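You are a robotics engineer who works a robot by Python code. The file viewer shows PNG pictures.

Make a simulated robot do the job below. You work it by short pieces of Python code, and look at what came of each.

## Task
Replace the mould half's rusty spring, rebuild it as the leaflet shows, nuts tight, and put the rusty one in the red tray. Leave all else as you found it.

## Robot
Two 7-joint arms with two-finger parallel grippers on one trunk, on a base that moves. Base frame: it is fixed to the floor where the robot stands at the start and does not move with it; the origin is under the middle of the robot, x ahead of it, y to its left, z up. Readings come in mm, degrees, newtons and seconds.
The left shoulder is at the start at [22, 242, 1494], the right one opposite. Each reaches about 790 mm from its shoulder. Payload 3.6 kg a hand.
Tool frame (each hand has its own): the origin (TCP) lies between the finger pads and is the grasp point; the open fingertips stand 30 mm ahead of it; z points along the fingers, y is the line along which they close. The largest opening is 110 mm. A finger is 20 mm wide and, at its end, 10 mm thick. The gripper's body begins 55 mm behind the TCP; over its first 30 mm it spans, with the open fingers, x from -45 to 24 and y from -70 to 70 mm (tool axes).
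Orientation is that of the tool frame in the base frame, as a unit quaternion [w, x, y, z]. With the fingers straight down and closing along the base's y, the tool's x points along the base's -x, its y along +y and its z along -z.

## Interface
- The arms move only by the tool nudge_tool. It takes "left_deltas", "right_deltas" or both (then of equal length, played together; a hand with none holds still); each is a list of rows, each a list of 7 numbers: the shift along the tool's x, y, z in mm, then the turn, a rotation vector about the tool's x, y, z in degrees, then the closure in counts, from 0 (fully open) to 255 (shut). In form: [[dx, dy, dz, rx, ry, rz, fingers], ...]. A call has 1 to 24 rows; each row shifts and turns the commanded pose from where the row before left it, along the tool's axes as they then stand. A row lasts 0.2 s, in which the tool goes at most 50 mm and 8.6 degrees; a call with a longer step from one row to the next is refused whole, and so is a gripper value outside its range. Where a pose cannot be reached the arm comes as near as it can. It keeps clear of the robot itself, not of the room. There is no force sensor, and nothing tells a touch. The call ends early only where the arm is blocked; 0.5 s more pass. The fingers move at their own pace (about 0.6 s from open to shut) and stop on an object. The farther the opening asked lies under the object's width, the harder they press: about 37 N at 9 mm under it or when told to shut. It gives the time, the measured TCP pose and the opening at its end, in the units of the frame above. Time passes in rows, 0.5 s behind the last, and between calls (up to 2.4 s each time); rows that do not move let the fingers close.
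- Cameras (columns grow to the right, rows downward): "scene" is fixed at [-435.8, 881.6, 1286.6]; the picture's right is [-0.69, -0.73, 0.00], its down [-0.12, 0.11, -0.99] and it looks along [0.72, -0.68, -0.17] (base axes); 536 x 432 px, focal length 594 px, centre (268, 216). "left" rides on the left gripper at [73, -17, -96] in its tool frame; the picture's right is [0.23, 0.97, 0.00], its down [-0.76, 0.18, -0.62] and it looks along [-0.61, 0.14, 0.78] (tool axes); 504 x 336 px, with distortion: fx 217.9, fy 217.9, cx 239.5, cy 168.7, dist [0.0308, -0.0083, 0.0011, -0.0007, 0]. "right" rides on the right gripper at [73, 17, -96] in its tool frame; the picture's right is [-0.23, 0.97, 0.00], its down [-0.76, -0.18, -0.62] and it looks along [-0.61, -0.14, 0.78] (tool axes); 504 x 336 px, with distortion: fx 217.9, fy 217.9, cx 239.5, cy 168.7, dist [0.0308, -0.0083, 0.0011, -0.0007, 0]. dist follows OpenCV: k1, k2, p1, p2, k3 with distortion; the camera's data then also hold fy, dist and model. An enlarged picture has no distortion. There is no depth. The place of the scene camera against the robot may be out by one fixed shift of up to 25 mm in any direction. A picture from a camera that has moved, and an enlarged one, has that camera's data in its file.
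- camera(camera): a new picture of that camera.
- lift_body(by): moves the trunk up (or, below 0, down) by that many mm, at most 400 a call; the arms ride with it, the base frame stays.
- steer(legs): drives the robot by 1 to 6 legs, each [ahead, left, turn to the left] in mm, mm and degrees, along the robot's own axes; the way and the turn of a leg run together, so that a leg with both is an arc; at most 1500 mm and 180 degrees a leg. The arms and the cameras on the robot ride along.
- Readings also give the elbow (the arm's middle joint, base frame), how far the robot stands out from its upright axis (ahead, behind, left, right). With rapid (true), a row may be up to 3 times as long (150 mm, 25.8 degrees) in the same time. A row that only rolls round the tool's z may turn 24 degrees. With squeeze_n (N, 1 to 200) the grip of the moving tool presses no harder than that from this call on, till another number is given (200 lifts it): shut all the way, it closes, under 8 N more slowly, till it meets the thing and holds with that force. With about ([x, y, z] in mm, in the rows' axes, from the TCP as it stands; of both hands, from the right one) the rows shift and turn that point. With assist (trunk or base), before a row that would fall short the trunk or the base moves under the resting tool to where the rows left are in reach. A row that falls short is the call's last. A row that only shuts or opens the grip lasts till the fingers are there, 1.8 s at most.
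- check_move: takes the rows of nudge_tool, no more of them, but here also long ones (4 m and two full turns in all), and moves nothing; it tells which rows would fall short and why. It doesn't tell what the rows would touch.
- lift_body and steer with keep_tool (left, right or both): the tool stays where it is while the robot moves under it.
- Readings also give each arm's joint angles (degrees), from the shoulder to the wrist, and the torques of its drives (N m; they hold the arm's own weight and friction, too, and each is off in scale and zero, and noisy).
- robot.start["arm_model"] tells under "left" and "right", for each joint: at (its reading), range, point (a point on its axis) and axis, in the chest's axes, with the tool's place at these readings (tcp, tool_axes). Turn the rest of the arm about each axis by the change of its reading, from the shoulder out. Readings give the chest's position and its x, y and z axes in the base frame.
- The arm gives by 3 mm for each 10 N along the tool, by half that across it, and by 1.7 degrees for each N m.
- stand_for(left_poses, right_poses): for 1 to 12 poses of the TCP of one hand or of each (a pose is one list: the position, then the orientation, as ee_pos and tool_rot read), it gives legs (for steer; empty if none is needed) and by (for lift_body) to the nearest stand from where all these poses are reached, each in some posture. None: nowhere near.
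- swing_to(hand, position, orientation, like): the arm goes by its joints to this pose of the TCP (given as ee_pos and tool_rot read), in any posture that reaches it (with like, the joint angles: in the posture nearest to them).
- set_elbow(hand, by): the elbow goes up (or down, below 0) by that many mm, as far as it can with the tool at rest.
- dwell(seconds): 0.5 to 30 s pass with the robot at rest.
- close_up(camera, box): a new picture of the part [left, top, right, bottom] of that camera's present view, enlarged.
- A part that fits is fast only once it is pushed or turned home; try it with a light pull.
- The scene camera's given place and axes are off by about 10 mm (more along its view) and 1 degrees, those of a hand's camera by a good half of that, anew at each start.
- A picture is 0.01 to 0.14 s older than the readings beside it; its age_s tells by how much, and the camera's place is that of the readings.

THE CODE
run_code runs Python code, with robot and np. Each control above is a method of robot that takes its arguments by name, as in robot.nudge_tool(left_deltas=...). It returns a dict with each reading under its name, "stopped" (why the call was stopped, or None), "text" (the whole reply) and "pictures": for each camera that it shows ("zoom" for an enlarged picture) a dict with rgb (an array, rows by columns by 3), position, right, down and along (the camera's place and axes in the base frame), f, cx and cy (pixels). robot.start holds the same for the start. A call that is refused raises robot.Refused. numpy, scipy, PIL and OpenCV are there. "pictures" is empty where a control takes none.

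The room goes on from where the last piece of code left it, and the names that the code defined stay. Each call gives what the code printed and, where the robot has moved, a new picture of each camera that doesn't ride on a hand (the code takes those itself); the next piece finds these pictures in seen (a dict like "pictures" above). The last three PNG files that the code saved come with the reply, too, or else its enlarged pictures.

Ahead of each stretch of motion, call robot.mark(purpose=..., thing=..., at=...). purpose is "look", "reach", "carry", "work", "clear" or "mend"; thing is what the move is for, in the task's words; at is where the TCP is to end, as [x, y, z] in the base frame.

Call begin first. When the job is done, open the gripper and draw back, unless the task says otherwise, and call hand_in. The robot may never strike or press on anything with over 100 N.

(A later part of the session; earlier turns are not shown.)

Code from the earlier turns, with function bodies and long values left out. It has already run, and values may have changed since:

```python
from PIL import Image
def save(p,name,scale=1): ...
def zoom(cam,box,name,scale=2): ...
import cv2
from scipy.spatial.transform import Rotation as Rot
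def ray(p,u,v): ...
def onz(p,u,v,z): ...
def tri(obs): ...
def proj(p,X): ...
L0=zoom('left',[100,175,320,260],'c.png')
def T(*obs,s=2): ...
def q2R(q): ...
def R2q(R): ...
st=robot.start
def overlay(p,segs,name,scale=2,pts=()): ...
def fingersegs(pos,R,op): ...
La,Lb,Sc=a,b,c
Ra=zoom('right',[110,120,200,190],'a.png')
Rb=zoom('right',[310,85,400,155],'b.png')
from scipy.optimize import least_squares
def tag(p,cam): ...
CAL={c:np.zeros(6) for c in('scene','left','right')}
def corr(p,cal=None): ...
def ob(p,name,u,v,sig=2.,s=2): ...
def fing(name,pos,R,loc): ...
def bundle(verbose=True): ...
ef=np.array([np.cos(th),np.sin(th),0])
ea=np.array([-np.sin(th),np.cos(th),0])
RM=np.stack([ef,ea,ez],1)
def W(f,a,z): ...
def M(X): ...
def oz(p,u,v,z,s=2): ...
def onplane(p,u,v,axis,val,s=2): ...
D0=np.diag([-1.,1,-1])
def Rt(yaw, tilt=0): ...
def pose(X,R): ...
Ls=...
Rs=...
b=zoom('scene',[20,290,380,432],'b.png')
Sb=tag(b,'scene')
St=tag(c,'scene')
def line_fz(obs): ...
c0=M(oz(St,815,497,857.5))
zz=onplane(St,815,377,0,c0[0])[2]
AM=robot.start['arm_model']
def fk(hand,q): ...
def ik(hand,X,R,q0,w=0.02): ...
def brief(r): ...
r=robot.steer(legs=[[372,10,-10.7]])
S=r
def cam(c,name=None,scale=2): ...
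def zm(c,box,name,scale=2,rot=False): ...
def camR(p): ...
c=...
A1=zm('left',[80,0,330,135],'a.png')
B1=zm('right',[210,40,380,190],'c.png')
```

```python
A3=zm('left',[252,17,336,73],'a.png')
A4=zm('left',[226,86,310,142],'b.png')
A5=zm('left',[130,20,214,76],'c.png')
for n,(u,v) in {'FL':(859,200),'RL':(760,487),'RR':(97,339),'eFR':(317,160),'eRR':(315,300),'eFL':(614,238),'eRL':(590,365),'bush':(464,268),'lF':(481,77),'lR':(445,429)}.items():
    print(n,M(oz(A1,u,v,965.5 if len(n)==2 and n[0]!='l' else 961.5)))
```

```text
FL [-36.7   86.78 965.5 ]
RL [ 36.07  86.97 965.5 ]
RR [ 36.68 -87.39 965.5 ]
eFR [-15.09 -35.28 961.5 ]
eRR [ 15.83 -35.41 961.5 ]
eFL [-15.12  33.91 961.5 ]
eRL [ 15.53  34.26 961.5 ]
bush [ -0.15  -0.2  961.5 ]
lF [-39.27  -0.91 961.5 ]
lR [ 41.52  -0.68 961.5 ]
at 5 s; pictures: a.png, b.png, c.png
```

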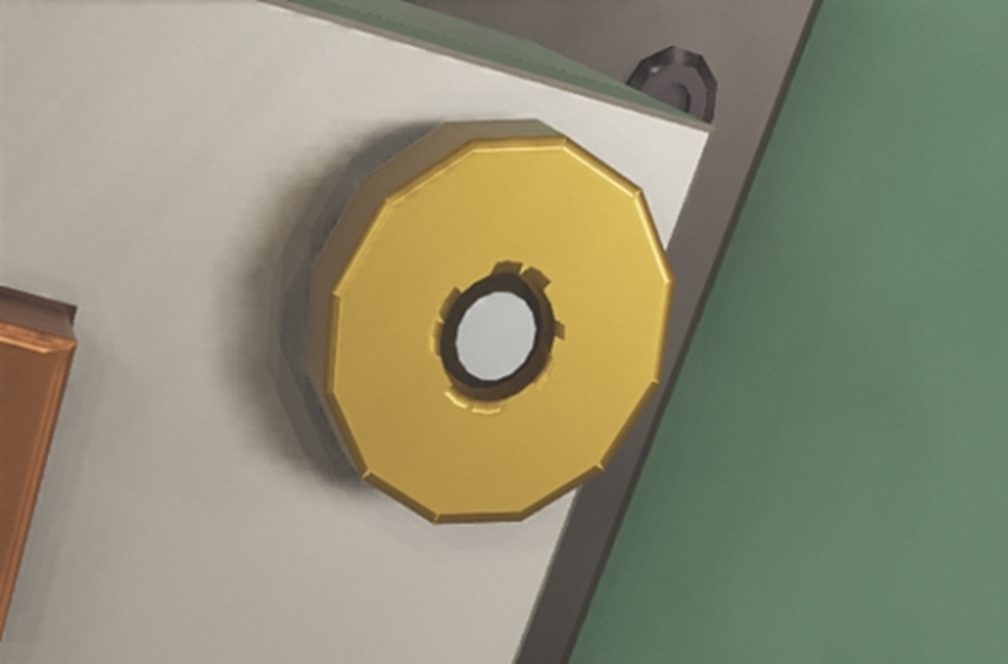

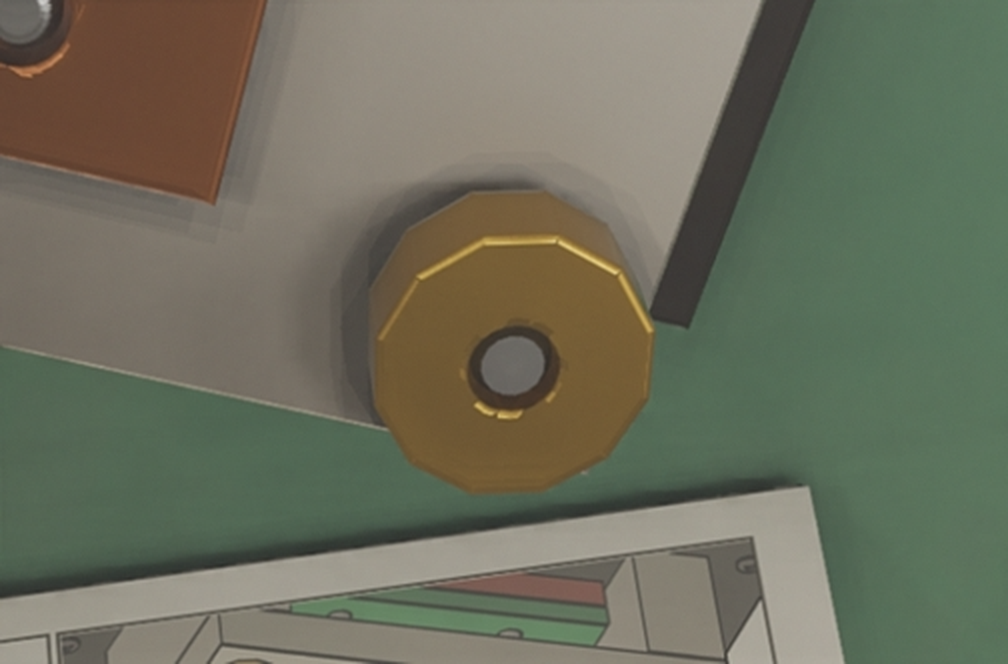

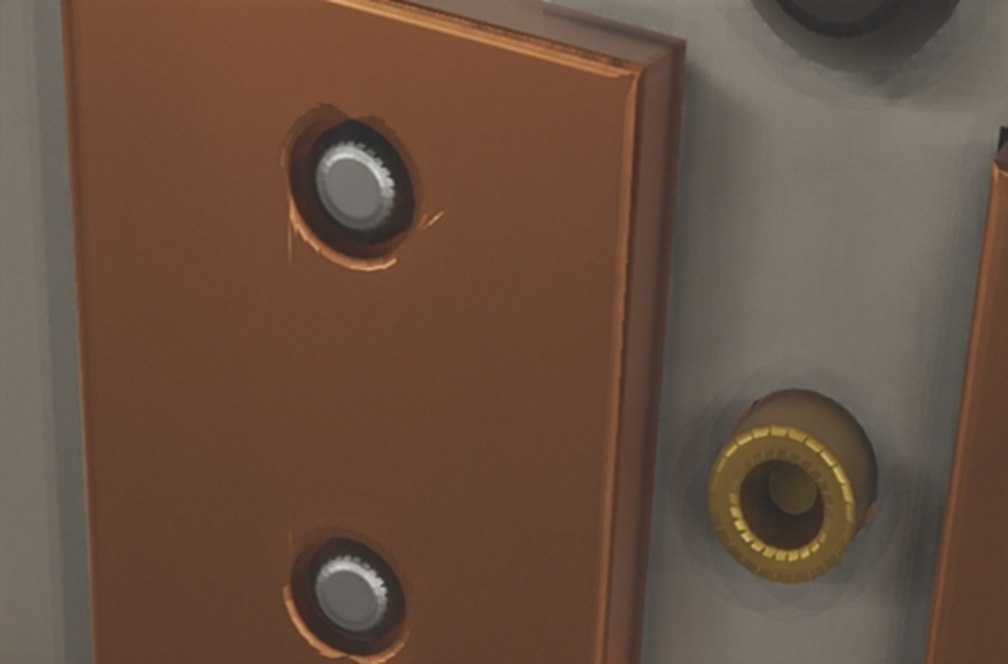

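```python
from scipy.ndimage import map_coordinates, gaussian_filter, gaussian_filter1d
def sample(p,X):
    uv=proj(corr(p),X.reshape(-1,3))-0.5
    out=np.stack([map_coordinates(p['rgb'][...,c].astype(float),[uv[:,1],uv[:,0]],order=1,cval=np.nan) for c in range(3)],-1)
    return out.reshape(X.shape[:-1]+(3,))
def rect(p,C,half,res=0.1):
    g=np.arange(-half,half+res/2,res)
    X=np.array(C)[None,None]-g[:,None,None]*ef-g[None,:,None]*ea   # up = forward, right = robot's right
    return sample(p,X),g
def shot(c,full,X,w=84):
    u,v=proj(corr(full),X)[0]; H,Wd=full['rgb'].shape[:2]; h=w*H/Wd
    if not(0<u<Wd and 0<v<H): return None
    l=np.clip(u-w/2,0,Wd-w); t=np.clip(v-h/2,0,H-h)
    return zm(c,[l,t,l+w,t+h],None)
def disc(p,C,r0,r1,search=3.,sign=-1,ch=None):
    # circle with a bright-to-dark edge (sign -1) on the level plane through C
    ang=np.linspace(0,2*np.pi,48,endpoint=False); U=np.cos(ang)[:,None]*ef+np.sin(ang)[:,None]*ea
    im,g=rect(p,C,search+r1+1,0.1); im=np.nan_to_num(im.mean(-1) if ch is None else im@np.array(ch)); im=gaussian_filter(im,1.)
    gy,gx=np.gradient(im); best=None
    n=len(g); yy,xx=np.mgrid[:n,:n]-(n-1)/2; rr=np.hypot(yy,xx)+1e-9
    mag=np.hypot(gx,gy); s_=np.minimum(1,np.percentile(mag,92)/(mag+1e-9)); gx=gx*s_; gy=gy*s_
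    for r in np.arange(r0,r1+.01,0.2):
        k=np.exp(-((rr-r*10)/1.5)**2); k/=k.sum(); m=int(r*10+6); c=(n-1)//2; sl=slice(c-m,c+m+1)
        sc=sign*(cv2.filter2D(gx,-1,(k*xx/rr)[sl,sl])+cv2.filter2D(gy,-1,(k*yy/rr)[sl,sl]))
        sc[rr>search*10]=-1e9; i=np.unravel_index(sc.argmax(),sc.shape)
        if best is None or sc[i]>best[0]: best=(sc[i],r,i)
    _,r,i=best; C=np.array(C)-g[i[0]]*ef-g[i[1]]*ea
    for it in range(2):
        rs=np.arange(r-0.6,r+0.61,0.04); pr_=sample(p,C[None,None]+U[:,None]*rs[None,:,None]); pr_=np.nan_to_num(pr_.mean(-1) if ch is None else pr_@np.array(ch))
        gr=sign*gaussian_filter1d(pr_,2,axis=1,order=1); re=rs[gr.argmax(1)]
        s=least_squares(lambda x:x[0]*np.cos(ang)+x[1]*np.sin(ang)+x[2]-re,[0,0,r],loss='soft_l1',f_scale=0.05)
        C=C+s.x[0]*ef+s.x[1]*ea; r=s.x[2]
    return C,r,float(np.median(abs(s.fun))),best[0]
MOD={'sFL':(-36,86,965.5),'sRL':(36,86,965.5),'sFR':(-36,-86,965.5),'sRR':(36,-86,965.5),'eFL':(-15,34,961),'eRL':(15,34,961),'eFR':(-15,-34,961),'eRR':(15,-34,961)}
def survey(c,names,name='a.png',search=3.):
    full=cam(c); out={}; tiles=[]
    for n in names:
        X=W(*MOD[n]); z=shot(c,full,X)
        if z is None: continue
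        C,r,e,sc=disc(z,X,2.4,3.8,search)
        im,g=rect(z,C,16,0.125); im=np.nan_to_num(im).astype(np.uint8).copy(); k=(len(g)-1)//2
        cv2.circle(im,(k,k),int(r*8),(255,0,255),1); cv2.putText(im,n,(5,20),0,.7,(255,255,255),2); tiles.append(im)
        out[n]=(z,*proj(corr(z),C)[0],e); print(n,M(C),'r %.2f e %.3f sc %.1f'%(r,e,sc))
    if name and tiles:
        while len(tiles)%4: tiles.append(np.zeros_like(tiles[0]))
        Image.fromarray(np.vstack([np.hstack(tiles[i:i+4]) for i in range(0,len(tiles),4)])).save(name)
    return full,out
V={}
V['L1']=survey('left',list(MOD))
im,g=rect(A1,W(0,0,966),125,0.25); Image.fromarray(np.nan_to_num(im).astype(np.uint8)[220:780]).save('b.png')
```

```text
sFL [-36.71  86.54 965.5 ] r 3.03 e 0.004 sc 11.1
sRL [ 36.15  86.84 965.5 ] r 3.02 e 0.009 sc 5.5
sRR [ 36.56 -87.09 965.5 ] r 3.01 e 0.006 sc 4.5
eFL [-14.77  34.18 961.  ] r 2.85 e 0.033 sc 7.3
eRL [ 15.92  34.29 961.  ] r 2.85 e 0.038 sc 8.1
eFR [-14.59 -35.33 961.  ] r 2.84 e 0.040 sc 7.8
eRR [ 15.99 -35.22 961.  ] r 2.88 e 0.050 sc 7.6
at 5 s; pictures: a.png, b.png
```

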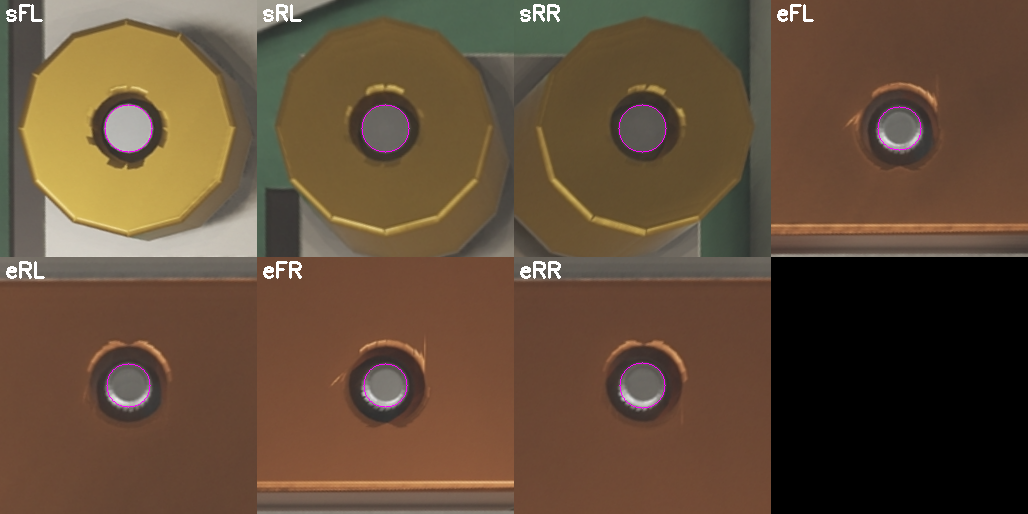

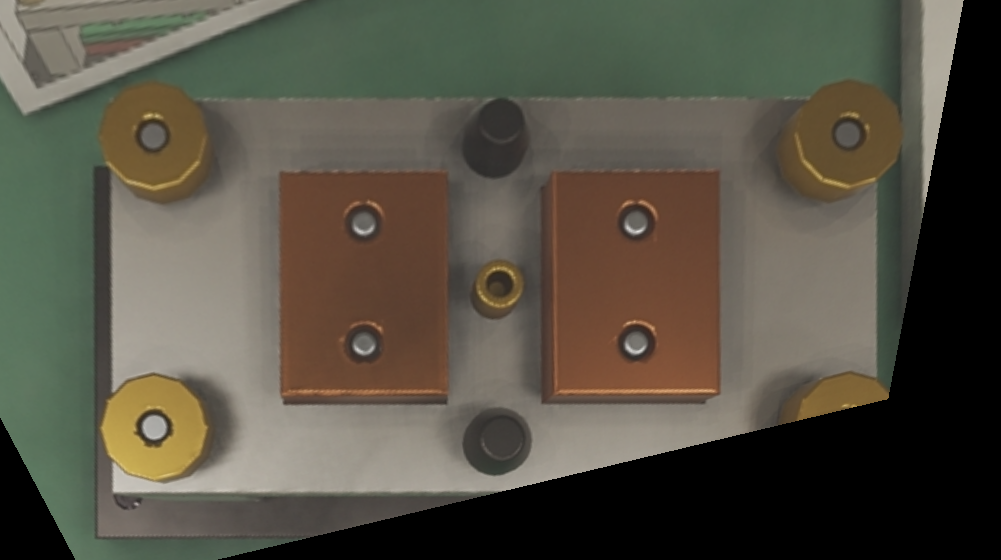

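```python
robot.mark(purpose='reach',thing='the rear left nut',at=[float(x) for x in W(36,86,984)])
r=robot.lift_body(by=-50); brief(r); S=r
V['L2']=survey('left',list(MOD))
pR=cam('right')
B2=zm('right',[190,0,400,140],'b.png')
for c,p in(('left',V['L2'][0]),('right',pR)):
    R=q2R(S[c+'_tool_rot']); print(c,M(S[c+'_ee_pos']),R.T@(p['position']-np.array(S[c+'_ee_pos'])),np.round((R.T@camR(p)).T.ravel(),4).tolist(),p['position'])
```

```text
stopped None
t 5.8
left_ee_pos [786.0, 2.0, 1052.7]
left_opening 109.6
left_joint angles [20.4, -0.6, -26.4, 94.8, 68.6, -147.6, 88.5]
left_joint torques [11.03, -2.26, 0.44, 5.53, -0.05, -0.01, -0.05]
right_ee_pos [748.4, -401.9, 1105.6]
right_opening 109.8
right_joint angles [29.9, -13.9, 26.4, 97.2, 84.1, 158.3, 80.2]
right_joint torques [12.6, 0.13, -2.21, 3.81, -0.04, -0.12, 0.0]
robot x, y, heading [370.2, -23.0, -10.0]
chest position [380.1, -23.2, 1445.2]
sFL [-37.33  87.58 965.5 ] r 3.04 e 0.010 sc 10.6
sRL [ 35.76  87.82 965.5 ] r 3.02 e 0.003 sc 4.1
sRR [ 36.16 -86.5  965.5 ] r 3.01 e 0.007 sc 3.9
eFL [-15.19  34.96 961.  ] r 2.88 e 0.039 sc 6.3
eRL [ 15.61  35.1  961.  ] r 2.90 e 0.034 sc 7.9
eFR [-14.97 -34.89 961.  ] r 2.87 e 0.037 sc 7.3
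eRR [ 15.88 -34.83 961.  ] r 2.85 e 0.028 sc 7.3
left [  18.3    47.17 1052.7 ] [ 73.66 -18.08 -96.75] [0.2255, 0.9743, -0.001, -0.762, 0.1757, -0.6234, -0.6071, 0.1414, 0.782] [ 710.5   -2.9 1149.6]
right [  56.34 -356.69 1105.6 ] [ 71.84  16.84 -95.15] [-0.2283, 0.9736, -0.0023, -0.7615, -0.18, -0.6228, -0.6067, -0.1404, 0.7823] [ 680.7 -372.4 1200.7]
at 6 s; pictures: scene, a.png, b.png
```

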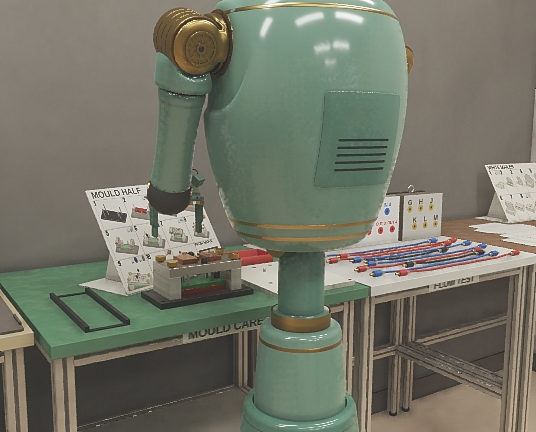

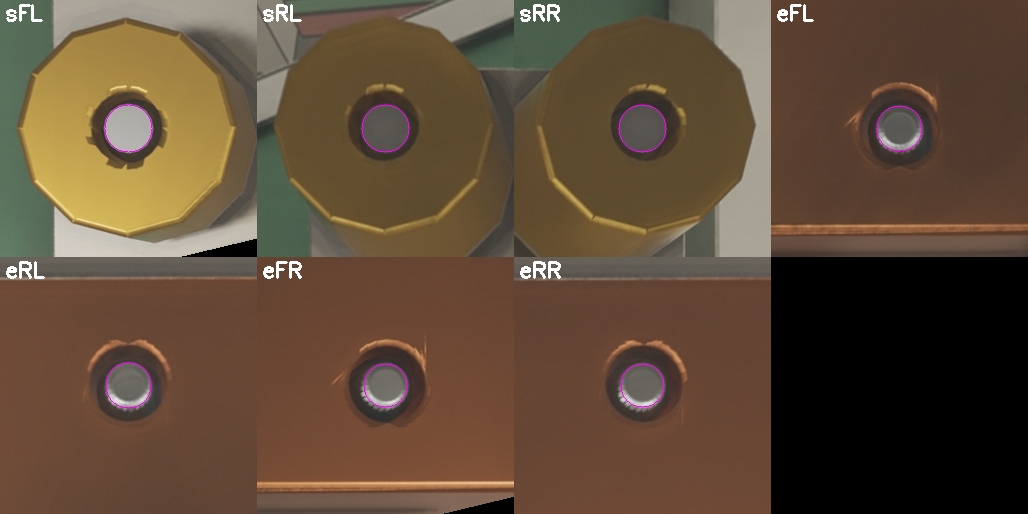

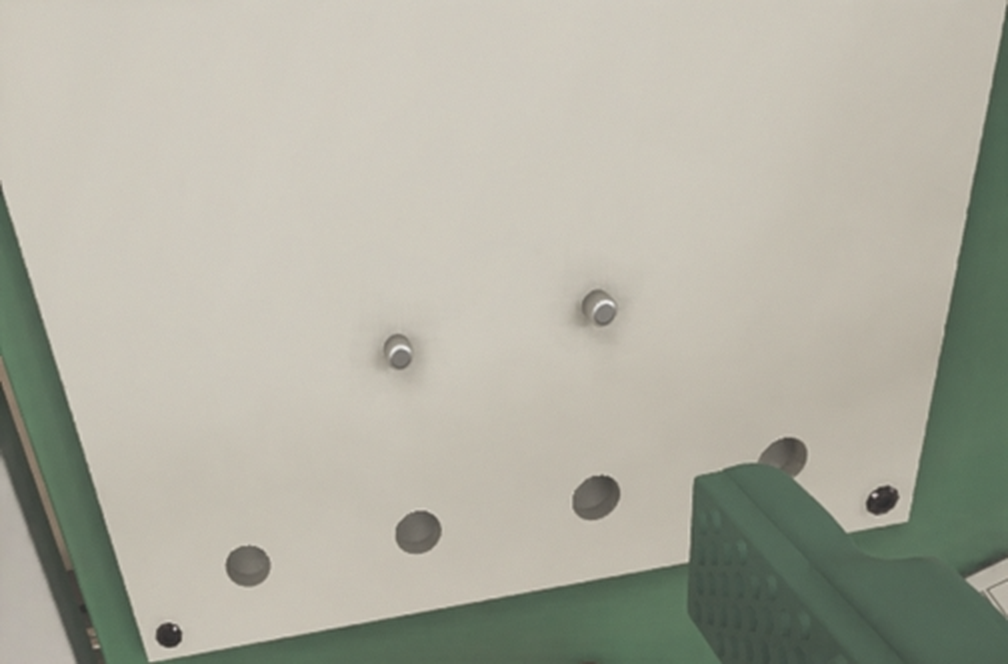

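```python
def TT(*obs,s=2):
    X,e=tri([(corr(p),u/s,v/s) for p,u,v in obs]); return M(X),np.round(e,1)
print('foot',M(oz(A1,861,530,860)),M(oz(A1,290,607,860)),M(oz(B1,624,433,860)))
f1=M(oz(A1,861,530,860)); f2=M(oz(B1,624,433,860)); e1=(f2-f1)/np.linalg.norm(f2-f1); n1=np.array([-e1[1],e1[0],0])
o,d=ray(corr(Sb),195/2,146/2); o=M(o); d=RM.T@d; tl=o+d*((f1-o)@e1)/(d@e1); print('top-left',tl,'back',(tl-f1)@n1,'up',tl[2]-860)
print('nut to foot line',(np.array([36,86,0])-f1)@n1)
CMD={'left':dict(p=M([785.5,1.6,1053.0]),yaw=0.6,tilt=0.,op=110.),'right':dict(p=M([749.3,-401.7,1105.3]),yaw=0.55,tilt=0.,op=110.)}
LOG={'left':[],'right':[]}
def cnt(op): return float(np.clip(round(255*(1-op/110)),0,255))
def Rc(c): return Rt(c['yaw'],c['tilt'])
def mkrows(hand,samples):
    c=CMD[hand]; rows=[]
    for s in samples:
        R=Rc(c); d=R.T@(RM@(s['p']-c['p'])); w=np.degrees(Rot.from_matrix(R.T@Rc(s)).as_rotvec())
        rows.append([round(float(x),4)+0. for x in d]+[round(float(x),4)+0. for x in w]+[int(cnt(s['op']))]); c=s
    return rows
def st_(c,**k):
    s=dict(c); s.update(k); s['p']=np.array(s['p'],float); return s
def ease(n,k=0.5):
    t=np.arange(1,n+1)/n; return t-k*np.sin(2*np.pi*t)/(2*np.pi)
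def seg(c,n,k=0.5,**kw):
    e=st_(c,**kw); return [{key:c[key]+(e[key]-c[key])*t for key in c} for t in ease(n,k)]
def run(left=None,right=None,check=False,**kw):
    n=max(len(left or []),len(right or [])); a={}; sm={}
    for h,s in(('left',left),('right',right)):
        if s: s=list(s)+[s[-1]]*(n-len(s)); sm[h]=s; a[h+'_deltas']=mkrows(h,s)
    if check: return robot.check_move(**a)
    r=robot.nudge_tool(**a,**kw)
    for h in sm: CMD[h]=st_(sm[h][-1])
    global S; S=r
    if r['stopped']: print('STOPPED',r['stopped'],r['text'])
    for h in sm: rep(h,r)
    return r
def rep(h,r):
    c=CMD[h]; e=M(r[h+'_ee_pos'])-c['p']; w=np.degrees(Rot.from_matrix(RM.T@q2R(r[h+'_tool_rot'])@Rc(c).T@RM).as_rotvec())
    LOG[h].append((st_(c),e,w,r))
    print('t',r['t'],h,'cmd',c['p'],'yaw %.1f'%c['yaw'],'| err',e,w,'open',r[h+'_opening'],'\n   q',r[h+'_joint angles'],'tq',r[h+'_joint torques'],'chest z',r['chest position'][2])
path=seg(CMD['left'],28,k=0.05,p=[36,86.5,1012],yaw=-225,op=44)
print(run(left=path[3::4],check=True)['text'])
```

```text
foot [ 89.61 160.93 860.  ] [184.88 -72.83 860.  ] [ 249.77 -229.92  860.  ]
top-left [ 229.18  218.13 1122.34] back 150.83484560932638 up 262.3370380639733
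nut to foot line -78.01852695110566
every row is in reach
at 6 s; pictures: scene
```

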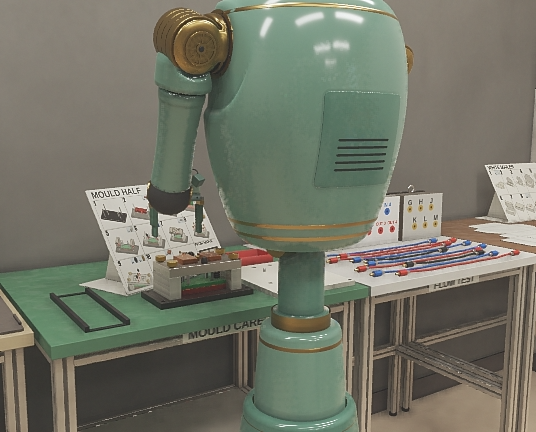

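```python
robot.mark(purpose='reach',thing='the rear left nut',at=[float(x) for x in W(36,86,984)])
run(left=path[:14])
V['L3']=survey('left',list(MOD),'a.png',search=4); C3=st_(CMD['left'])
run(left=path[14:])
V['L4']=survey('left',list(MOD),'b.png',search=4); C4=st_(CMD['left'])
save(V['L4'][0],'c.png',2)
```

```text
t 8.9 left cmd [  26.94   66.59 1032.5 ] yaw -112.2 | err [ 0.1   0.55 -1.6 ] [ 0.19  0.31 -0.38] open 77.2 
   q [29.8, 15.4, -44.1, 91.7, 77.0, -128.4, -23.1] tq [12.58, -0.22, 3.65, 5.17, 0.1, -0.01, -0.01] chest z 1444.7
sFL [-39.79  83.74 965.5 ] r 2.55 e 0.150 sc 2.7
sRL [ 32.74  83.64 965.5 ] r 3.03 e 0.011 sc 7.7
sFR [-36.75 -82.23 965.5 ] r 2.66 e 0.209 sc 2.0
sRR [ 38.77 -88.69 965.5 ] r 2.52 e 0.152 sc 0.8
eFL [-15.74  34.05 961.  ] r 2.43 e 0.162 sc 2.2
eRL [ 11.4   35.58 961.  ] r 2.46 e 0.221 sc 3.0
eFR [-15.78 -36.59 961.  ] r 2.38 e 0.161 sc 1.4
eRR [ 11.47 -35.03 961.  ] r 2.44 e 0.168 sc 1.5
t 12.4 left cmd [  36.    86.5 1012. ] yaw -225.0 | err [-1.56  0.76  0.3 ] [ 0.08 -0.14 -0.35] open 44.4 
   q [35.8, 22.2, -54.6, 87.9, 77.7, -113.9, -140.5] tq [13.24, 0.42, 4.74, 4.61, 0.08, -0.1, -0.01] chest z 1444.7
sFL [-37.08  89.72 965.5 ] r 3.10 e 0.210 sc 0.4
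sRL [ 38.06  82.78 965.5 ] r 2.61 e 0.130 sc 1.7
eFL [-18.31  32.38 961.  ] r 2.26 e 0.230 sc 0.5
eRL [ 17.66  35.62 961.  ] r 2.32 e 0.207 sc 0.9
eFR [-17.37 -37.08 961.  ] r 2.62 e 0.204 sc 0.9
eRR [ 13.66 -35.37 961.  ] r 2.53 e 0.222 sc 1.5
at 12 s; pictures: scene, a.png, b.png, c.png
```

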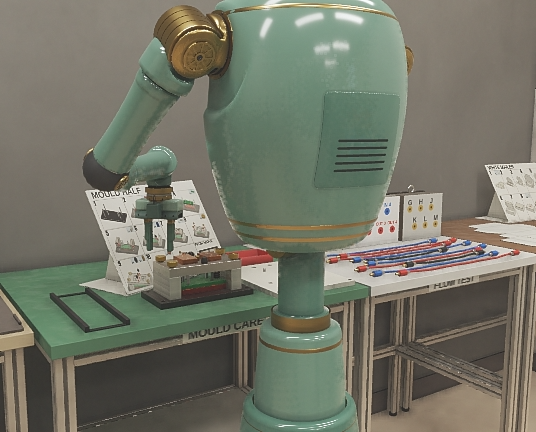

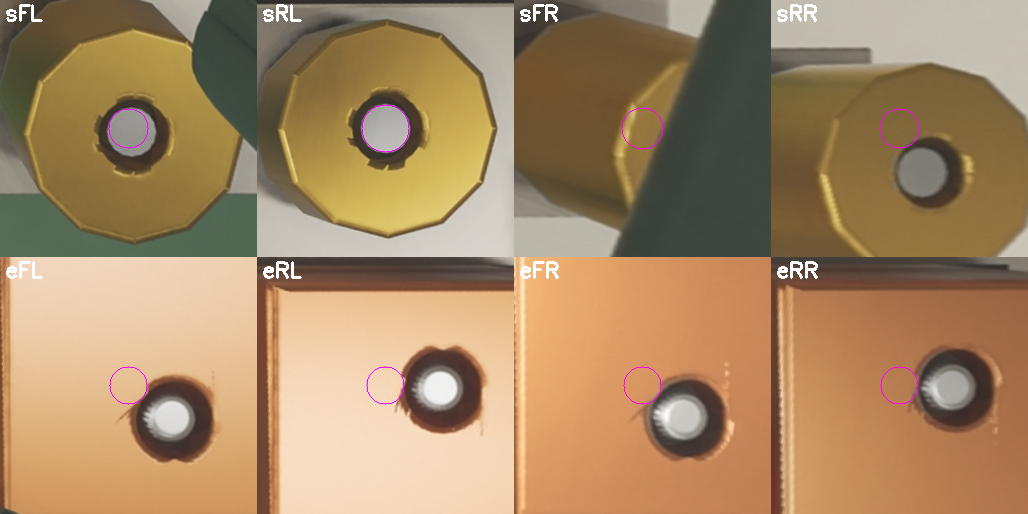

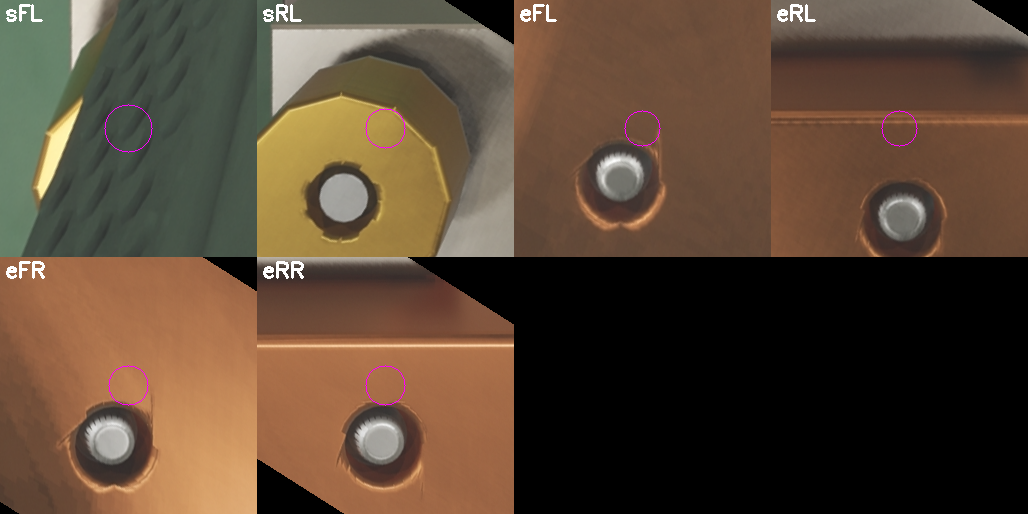

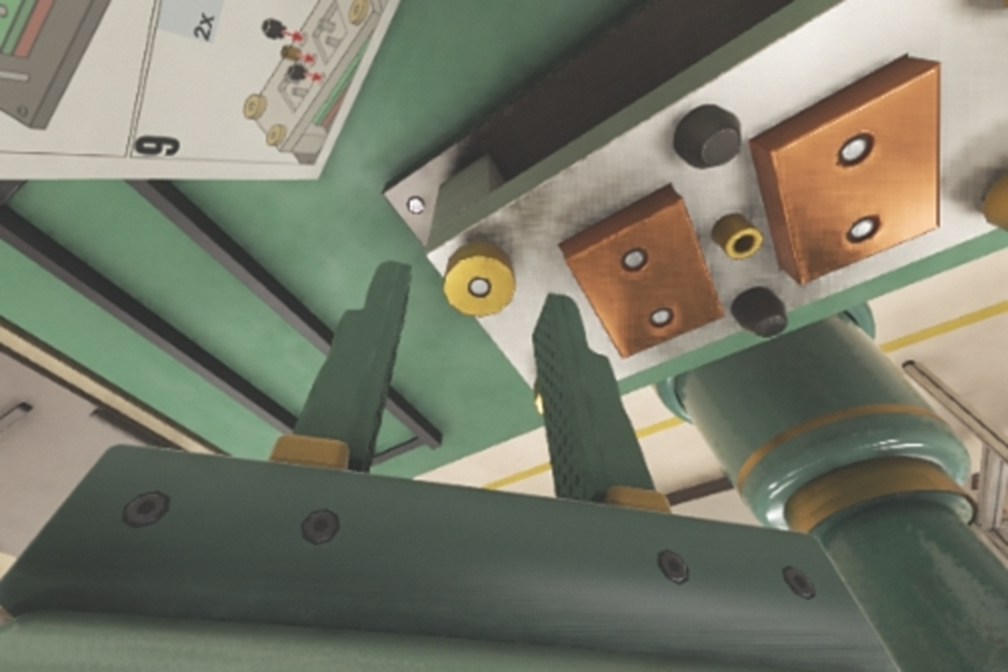

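```python
def redo(key,names,name,search=10.):
    full,out=V[key]; new={}; tiles=[]
    for n in names:
        z=out[n][0]; C,r,e,sc=disc(z,W(*MOD[n]),2.6,3.4,search)
        im,g=rect(z,C,16,0.125); im=np.nan_to_num(im).astype(np.uint8).copy(); k=(len(g)-1)//2
        cv2.circle(im,(k,k),int(r*8),(255,0,255),1); cv2.putText(im,n,(5,20),0,.7,(255,255,255),2); tiles.append(im)
        new[n]=(z,*proj(corr(z),C)[0],e); print(key,n,M(C),'r %.2f e %.3f sc %.1f'%(r,e,sc))
    while len(tiles)%4: tiles.append(np.zeros_like(tiles[0]))
    Image.fromarray(np.vstack([np.hstack(tiles[i:i+4]) for i in range(0,len(tiles),4)])).save(name)
    V[key]=(full,new)
redo('L3',['sFL','sRL','sRR','eFL','eRL','eFR','eRR'],'a.png')
redo('L4',['sRL','eFL','eRL','eFR','eRR'],'b.png',11)
A6=zm('left',[180,110,310,196],'c.png')
```

```text
L3 sFL [-40.24  83.35 965.5 ] r 3.03 e 0.010 sc 6.7
L3 sRL [ 32.74  83.64 965.5 ] r 3.03 e 0.014 sc 8.3
L3 sRR [ 33.28 -91.55 965.5 ] r 3.04 e 0.035 sc 5.4
L3 eFL [-19.89  29.2  961.  ] r 2.52 e 0.190 sc 2.5
L3 eRL [ 11.06  28.7  961.  ] r 2.79 e 0.008 sc 8.4
L3 eFR [-19.7  -41.77 961.  ] r 2.84 e 0.044 sc 7.1
L3 eRR [ 11.25 -41.67 961.  ] r 2.83 e 0.038 sc 6.8
L4 sRL [ 29.41  87.99 965.5 ] r 3.02 e 0.008 sc 8.0
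L4 eFL [-24.46  35.15 961.  ] r 2.92 e 0.041 sc 1.7
L4 eRL [  6.47  35.21 961.  ] r 2.86 e 0.045 sc 4.2
L4 eFR [-24.29 -34.88 961.  ] r 2.95 e 0.046 sc 2.3
L4 eRR [  6.67 -34.72 961.  ] r 2.92 e 0.088 sc 7.0
at 12 s; pictures: a.png, b.png, c.png
```

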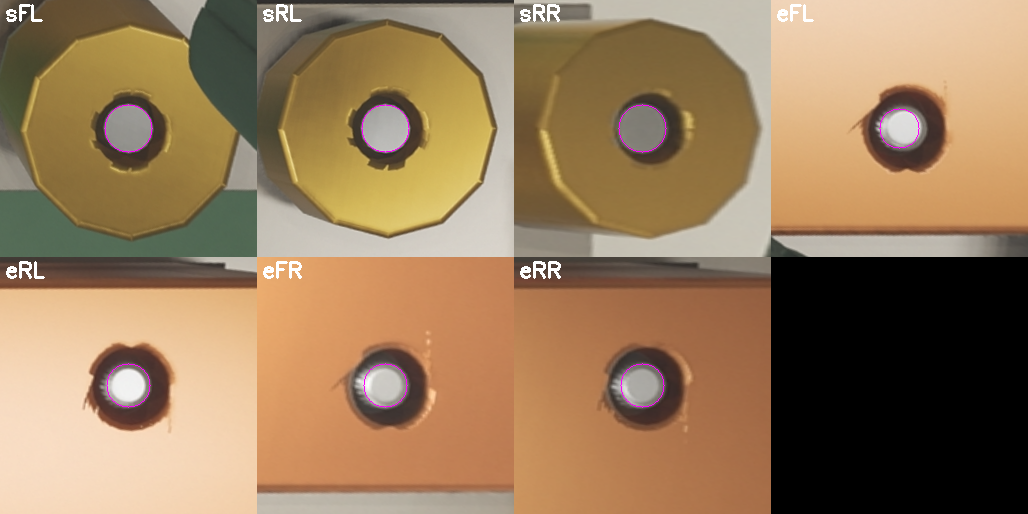

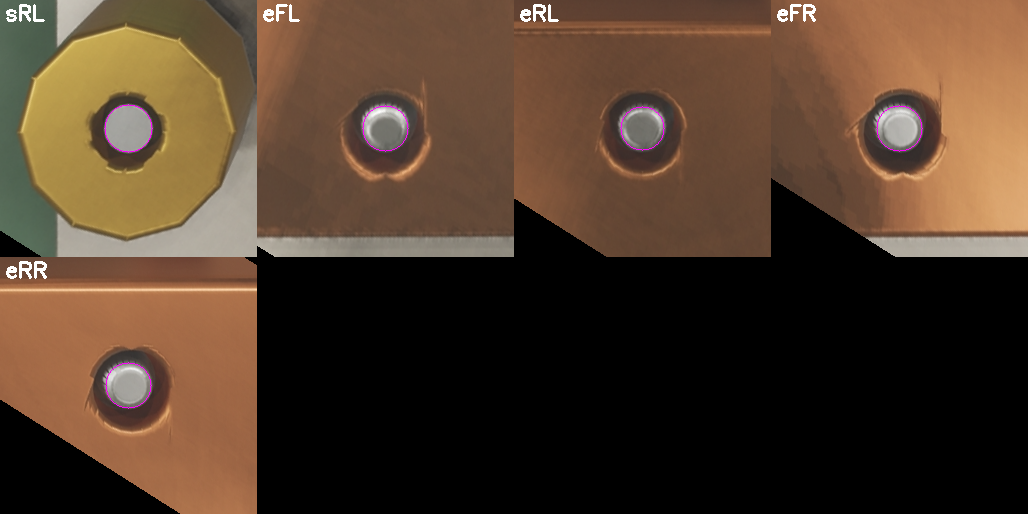

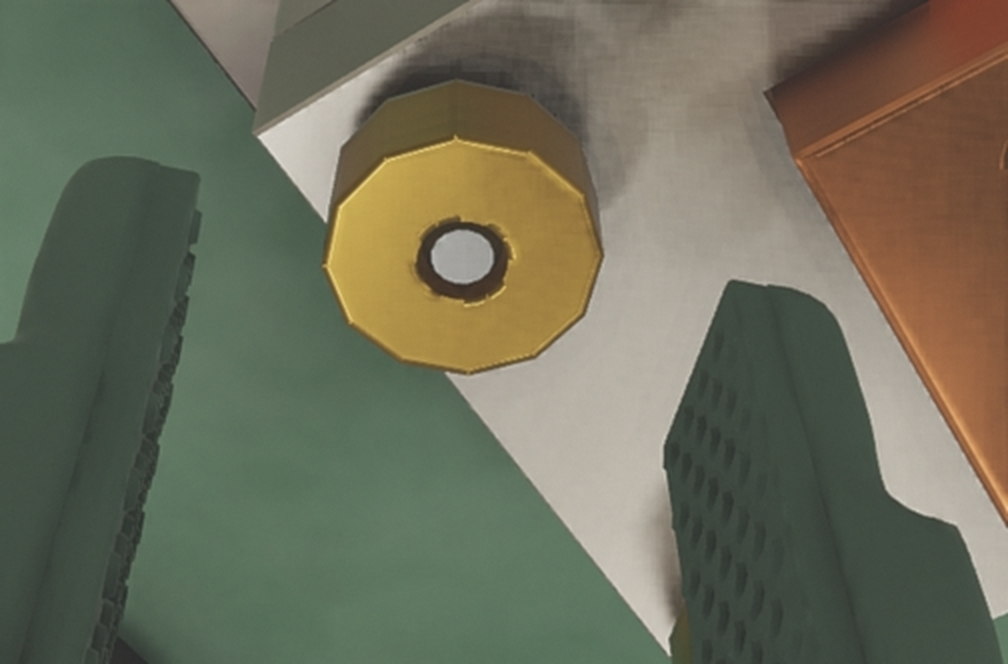

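```python
del V['L3'][1]['eFL']
def nomount(h):
    s=1 if h=='left' else -1
    R=np.array([[0.2272*s,0.9738,0],[-0.7618,0.1777*s,-0.6229],[-0.6066,0.1415*s,0.7823]]).T
    U,_,Vt=np.linalg.svd(R); return np.array([73,-17.*s,-96]),U@Vt
def orth(R): U,_,Vt=np.linalg.svd(R); return U@Vt
def rv(w): return Rot.from_rotvec(np.radians(w)).as_matrix()
def toolof(p):  # tool pose implied by a picture's stated camera pose
    t,Rm=nomount(p['cam']); R=orth(camR(p))@Rm.T; return np.array(p['position'])-R@t,R
def mount(h,cal=None):
    t,Rm=nomount(h); c=(cal or CAL)[h]; return t+Rm@c[:3],Rm@rv(c[3:])
def px(z,Xc): return np.array([Xc[0]/Xc[2]*z['f']+z['cx'],Xc[1]/Xc[2]*z['f']+z['cy']])
def toolpx(z,Xt,cal=None):
    t,Rm=mount(z['cam'],cal); return px(z,Rm.T@(np.array(Xt,float)-t))
FOBS=[(La,(10,-54.8,30),606,102,4),(La,(-10,-54.8,30),608,222,4),(Lb,(10,54.8,30),355,78,4),(Lb,(-10,54.8,30),294,186,4),
      (A6,(10,-22.2,30),201,173,4),(A6,(10,22.2,30),730,279,4),(A6,(-10,22.2,30),663,450,5),
      (Ra,(10,-54.9,30),549,150,6),(Ra,(-10,-54.9,30),661,373,6),(Rb,(10,54.9,30),312,147,6),(Rb,(-10,54.9,30),296,415,6)]
VC={'L2':st_(CMD['left'],p=M([785.5,1.6,1053.0]),yaw=0.6),'L3':C3,'L4':C4}
FIT={'mould':np.array([0,0,0,968,964.]),'off':{'left':np.zeros(6),'right':np.zeros(6)}}
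NOM={'sFL':(-36,86),'sRL':(36,86),'sFR':(-36,-86),'sRR':(36,-86),'eFL':(-15,34),'eRL':(15,34),'eFR':(-15,-34),'eRR':(15,-34)}
def mpt(n,m):
    f,a=NOM[n]; c,s=np.cos(np.radians(m[2])),np.sin(np.radians(m[2]))
    return np.array([m[0]+c*f-s*a,m[1]+s*f+c*a,m[3] if n[0]=='s' else m[4]])
def bundle2(keys,fw=1.,sig_cmd=(0.5,0.2)):
    x0=np.r_[CAL['left'],CAL['right'],FIT['mould'],FIT['off']['left'],FIT['off']['right'],np.zeros(3),np.zeros(6*len(keys))]
    def un(x): return {'left':x[:6],'right':x[6:12]},x[12:17],{'left':x[17:23],'right':x[23:29]},x[29:32],x[32:].reshape(-1,6)
    base=[toolof(V[k][0]) for k in keys]
    def poses(nu): return [(p+RM@n[:3],RM@rv(n[3:])@RM.T@R) for (p,R),n in zip(base,nu)]
    def res(x,det=False):
        cal,m,off,fg,nu=un(x); r=[]; D=[]
        for k,(p,R),n in zip(keys,poses(nu),nu):
            h=V[k][0]['cam']; t,Rm=mount(h,cal); cp=p+R@t; cR=R@Rm
            for nm,(z,u,v,e) in V[k][1].items():
                Xc=cR.T@(W(*mpt(nm,m))-cp); e_=(px(z,Xc)-[u,v])*Xc[2]/z['f']; r+=list(e_/(0.06 if nm[0]=='s' else 0.25)); D.append((k,nm,e_))
            r+=list(n/[.6,.6,.6,.08,.08,.08])
            if k in VC:
                c=VC[k]; o=off[h]; e1=M(p)-c['p']-o[:3]-np.cross(np.radians(o[3:]),c['p']-C0[h]); e2=np.degrees(Rot.from_matrix(RM.T@R@Rc(c).T@RM).as_rotvec())-o[3:]
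                r+=list(e1/sig_cmd[0])+list(e2/sig_cmd[1]); D.append((k,'cmd',np.r_[e1,e2]))
        for z,X,u,v,s in FOBS:
            X=np.array(X,float); X=X+[np.sign(X[0])*fg[0],np.sign(X[1])*fg[1],fg[2]]
            e_=toolpx(z,X,cal)*2-[u,v]; r+=list(e_/s*fw); D.append((z['cam'],'finger',e_))
        r+=list(fg/[.7,.7,.7])
        for h in cal: r+=list(cal[h]/[6,6,6,.6,.6,.6])+list(off[h]/[1,1,1,.2,.2,.2])
        r+=list((m-[0,0,0,966,962])/[10,10,3,10,10])
        return D if det else np.array(r)
    s=least_squares(res,x0,x_scale='jac'); cal,m,off,fg,nu=un(s.x); sd=np.sqrt(np.diag(np.linalg.pinv(s.jac.T@s.jac)))
    for h in cal: CAL[h]=cal[h].copy(); FIT['off'][h]=off[h].copy()
    FIT['mould']=m.copy(); FIT['pose']=dict(zip(keys,poses(nu)))
    print('chi2 %.1f dof %d'%(2*s.cost,len(s.fun)-len(s.x))); print('left',cal['left'],sd[:6]); print('right',cal['right'],sd[6:12]); print('mould',m,sd[12:17]); print('off',off,'finger',fg)
    for k,n in zip(keys,nu): print(k,'nuis',n)
    for n in NOM: MOD[n]=tuple(mpt(n,m))
    return res(s.x,True)
C0={h:(VC['L2']['p'] if h=='left' else CMD['right']['p']).copy() for h in CMD}
for d in bundle2(['L1','L2','L3','L4']): print(*d)
```

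```text
chi2 28.6 dof 90
left [ 0.97 -7.8  -3.74  0.11  0.11 -0.01] [0.45 0.52 0.7  0.09 0.17 0.2 ]
right [-3.77  3.59  1.44 -0.13  0.09 -0.49] [1.63 1.51 0.91 0.56 0.55 0.23]
mould [ -2.81  -0.04   0.36 968.23 966.44] [0.41 0.32 0.25 0.86 0.87]
off {'left': array([-0.84, -0.2 , -0.22,  0.06,  0.09, -0.19]), 'right': array([ 0., -0.,  0., -0., -0.,  0.])} finger [-0.27  0.95  0.02]
L1 nuis [-0.44  0.78 -0.29  0.03  0.03  0.01]
L2 nuis [-0.08  0.04 -0.29 -0.03 -0.03 -0.01]
L3 nuis [ 0.04  0.05  0.11 -0.   -0.03 -0.02]
L4 nuis [ 0.8  -0.79  0.52 -0.03  0.02  0.06]
L1 sFL [0.01 0.01]
L1 sRL [-0.   -0.01]
L1 sRR [0.   0.01]
L1 eFL [-0.01 -0.03]
L1 eRL [-0.04 -0.03]
L1 eFR [ 0.01 -0.04]
L1 eRR [-0.06  0.07]
L2 sFL [-0.03  0.  ]
L2 sRL [0.03 0.  ]
L2 sRR [-0.01 -0.  ]
L2 eFL [0.07 0.02]
L2 eRL [0.01 0.08]
L2 eFR [ 0.05 -0.03]
L2 eRR [ 0.04 -0.  ]
L2 cmd [ 0.59 -0.38  0.42 -0.03 -0.03  0.09]
L3 sFL [ 0.   -0.01]
L3 sRL [-0.    0.01]
L3 sRR [-0.01  0.  ]
L3 eRL [ 0.02 -0.07]
L3 eFR [-0.01  0.01]
L3 eRR [ 0.02 -0.02]
L3 cmd [-0.49  0.31 -0.35  0.04  0.16 -0.16]
L4 sRL [-0.  0.]
L4 eFL [0.01 0.05]
L4 eRL [-0.01 -0.01]
L4 eFR [ 0.01 -0.05]
L4 eRR [ 0.08 -0.1 ]
L4 cmd [-0.31  0.02 -0.13  0.07 -0.13 -0.19]
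left finger [1.58 0.19]
left finger [0.97 2.81]
left finger [-2.57  0.82]
left finger [-1.6 -0.3]
left finger [-0.03 -1.01]
left finger [1.   0.51]
left finger [0.64 0.36]
right finger [-0.18  3.21]
right finger [ 0.36 -1.87]
right finger [-2.   -2.07]
right finger [1.78 1.07]
at 12 s; pictures: none, as the robot has not moved
```

```python
def yawof(R): 
    A=RM.T@R@D0; return np.degrees(np.arctan2(A[1,0],A[0,0]))
def wrap(a,per=360): return (a+per/2)%per-per/2
def locate(h,names,img='a.png',search=3.,key=None):
    global V
    full,out=survey(h,names,img,search)
    out={n:o for n,o in out.items() if o[3]<(0.05 if n[0]=='s' else 0.1)}
    c=CMD[h]; p0,R0_=toolof(full); t,Rm=mount(h)
    def res(x):
        p=p0+RM@x[:3]; R=RM@rv(x[3:])@RM.T@R0_; cp=p+R@t; cR=R@Rm; r=[]
        for nm,(z,u,v,e) in out.items():
            Xc=cR.T@(W(*MOD[nm])-cp); r+=list((px(z,Xc)-[u,v])*Xc[2]/z['f']/(0.05 if nm[0]=='s' else 0.2))
        return np.r_[r,x/[.8,.8,.7,.08,.08,.15]]
    s=least_squares(res,np.zeros(6),loss='soft_l1',f_scale=2.); x=s.x; p=M(p0+RM@x[:3]); R=RM@rv(x[3:])@RM.T@R0_
    ax=RM.T@R[:,2]; dy=wrap(yawof(R)-c['yaw'])
    print(h,'used',list(out),'chi2 %.1f'%(2*s.cost),'\n true',p,'true-cmd',p-c['p'],'dyaw %.2f'%dy,'lean deg',np.degrees(ax[:2]))
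    if key: V[key]=(full,out); VC[key]=st_(c)
    return dict(p=p,R=R,d=p-c['p'],dyaw=dy,ax=ax,full=full,out=out)
p4,R4=FIT['pose']['L4']; d4=M(p4)-CMD['left']['p']; print(d4,wrap(yawof(R4)-CMD['left']['yaw']),MOD['sRL'])
tg=np.array([*MOD['sRL'][:2],985.5])-d4
c=CMD['left']
p1=seg(c,2,p=[tg[0],tg[1],1002],op=37,yaw=-224.3); p2=seg(p1[-1],3,p=tg)
print(run(left=[st_(p2[-1],yaw=y) for y in(-224,-150,-60,30,100,135,165)],check=True)['text'])
run(left=p1+p2)
Lc=locate('left',['sRL','eFL','eRL','eFR','eRR'],key='L5')
A7=zm('left',[180,110,310,196],'b.png')
Sx=zm('scene',[140,235,200,283],'c.png')
```

```text
[-1.08 -0.2  -0.33] -0.38797168541600513 (np.float64(32.6435900095248), np.float64(86.18430315456933), np.float64(968.2262560343274))
left hand would fall short: row 6, 7 (row 6: the arm would meet the robot's body; short by 0.0 mm and 17.0 degrees; another posture of the arm reaches the last pose; with assist the robot looks for a place from which the rows are in reach)
t 13.7 left cmd [ 33.72  86.38 985.83] yaw -224.3 | err [ 1.06 -0.38 -1.63] [ 0.14  0.08 -0.13] open 37.5 
   q [34.3, 21.0, -55.3, 83.8, 73.3, -108.4, -143.7] tq [12.33, 0.6, 4.38, 5.29, -0.1, 0.01, -0.05] chest z 1444.7
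sRL [ 33.88  86.97 968.23] r 2.96 e 0.001 sc 7.2
eFL [-16.4   34.99 966.44] r 2.85 e 0.043 sc 8.9
eRL [ 13.32  35.15 966.44] r 2.79 e 0.039 sc 8.5
eFR [-16.16 -32.59 966.44] r 2.88 e 0.062 sc 11.1
eRR [ 13.69 -32.38 966.44] r 2.88 e 0.063 sc 9.8
left used ['sRL', 'eFL', 'eRL', 'eFR', 'eRR'] chi2 3.7 
 true [ 33.26  85.68 985.19] true-cmd [-0.47 -0.7  -0.64] dyaw -0.07 lean deg [-0.08  0.17]
at 14 s; pictures: scene, a.png, b.png, c.png
```

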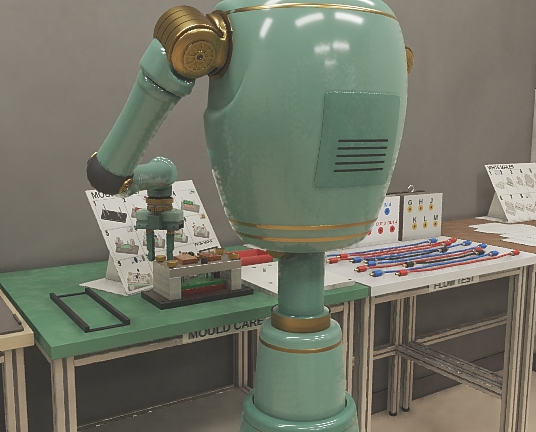

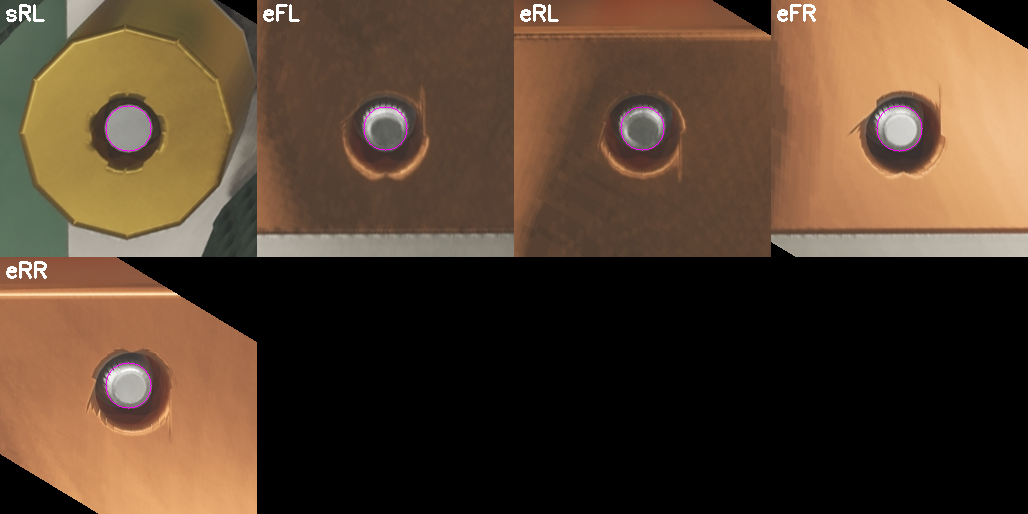

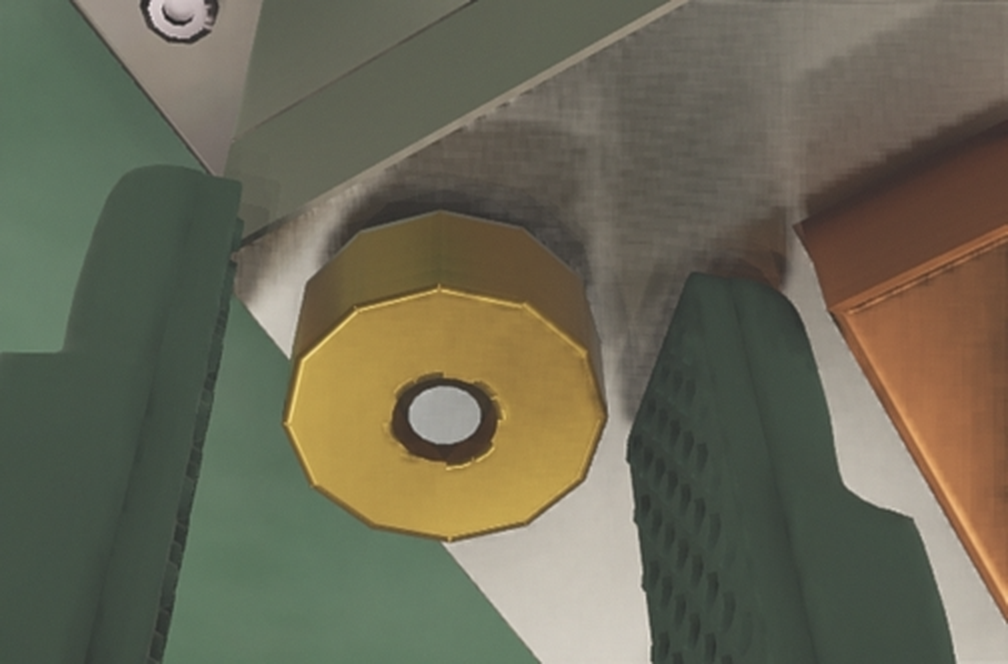

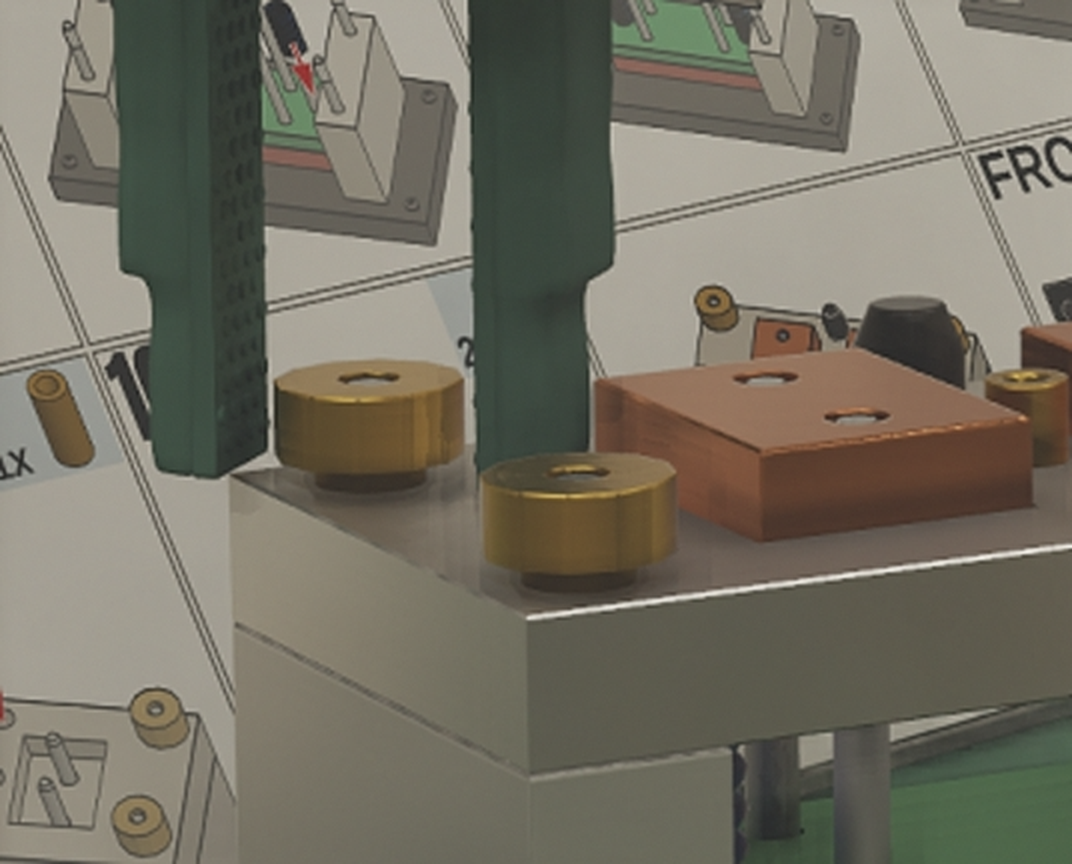

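```python
robot.mark(purpose='work',thing='unscrew the rear left nut',at=[float(x) for x in W(*MOD['sRL'][:2],986)])
c=CMD['left']; tg=np.array([*MOD['sRL'][:2],Lc['p'][2]])-Lc['d']
g1=st_(c,p=tg,op=31); g2=st_(g1,op=10)
run(left=[g1,g2])
def studtool(h,ztool=17.,name=None,search=4):
    # stud tip seen in the tool frame, on the plane z=ztool
    full=cam(h); p0,R0_=toolof(full); X=p0+R0_@np.array([0,0,ztool]); z=zm(h,[200,130,284,186] if h=='left' else [200,150,284,206],name)
    return z
G0=zm('left',[180,110,310,196],'a.png')
run(left=seg(CMD['left'],6,k=0.15,yaw=CMD['left']['yaw']+120))
G1=zm('left',[180,110,310,196],'b.png')
Sx1=zm('scene',[140,235,200,283],'c.png')
```

```text
t 14.7 left cmd [ 33.11  86.89 985.83] yaw -224.3 | err [ 0.24 -0.85  0.77] [ 0.03  0.11 -0.13] open 25.3 
   q [34.2, 21.2, -55.2, 84.1, 73.4, -108.5, -143.6] tq [12.34, 1.07, 4.14, 3.98, -0.12, -0.33, -0.07] chest z 1444.7
t 16.3 left cmd [ 33.11  86.89 985.83] yaw -104.3 | err [ 0.18 -0.55  1.17] [-0.08  0.08  0.09] open 25.3 
   q [24.4, 12.4, -37.0, 84.2, 63.9, -118.6, -30.1] tq [10.25, 0.35, 2.69, 4.46, -0.14, -0.61, 0.01] chest z 1444.1
at 16 s; pictures: scene, a.png, b.png, c.png
```

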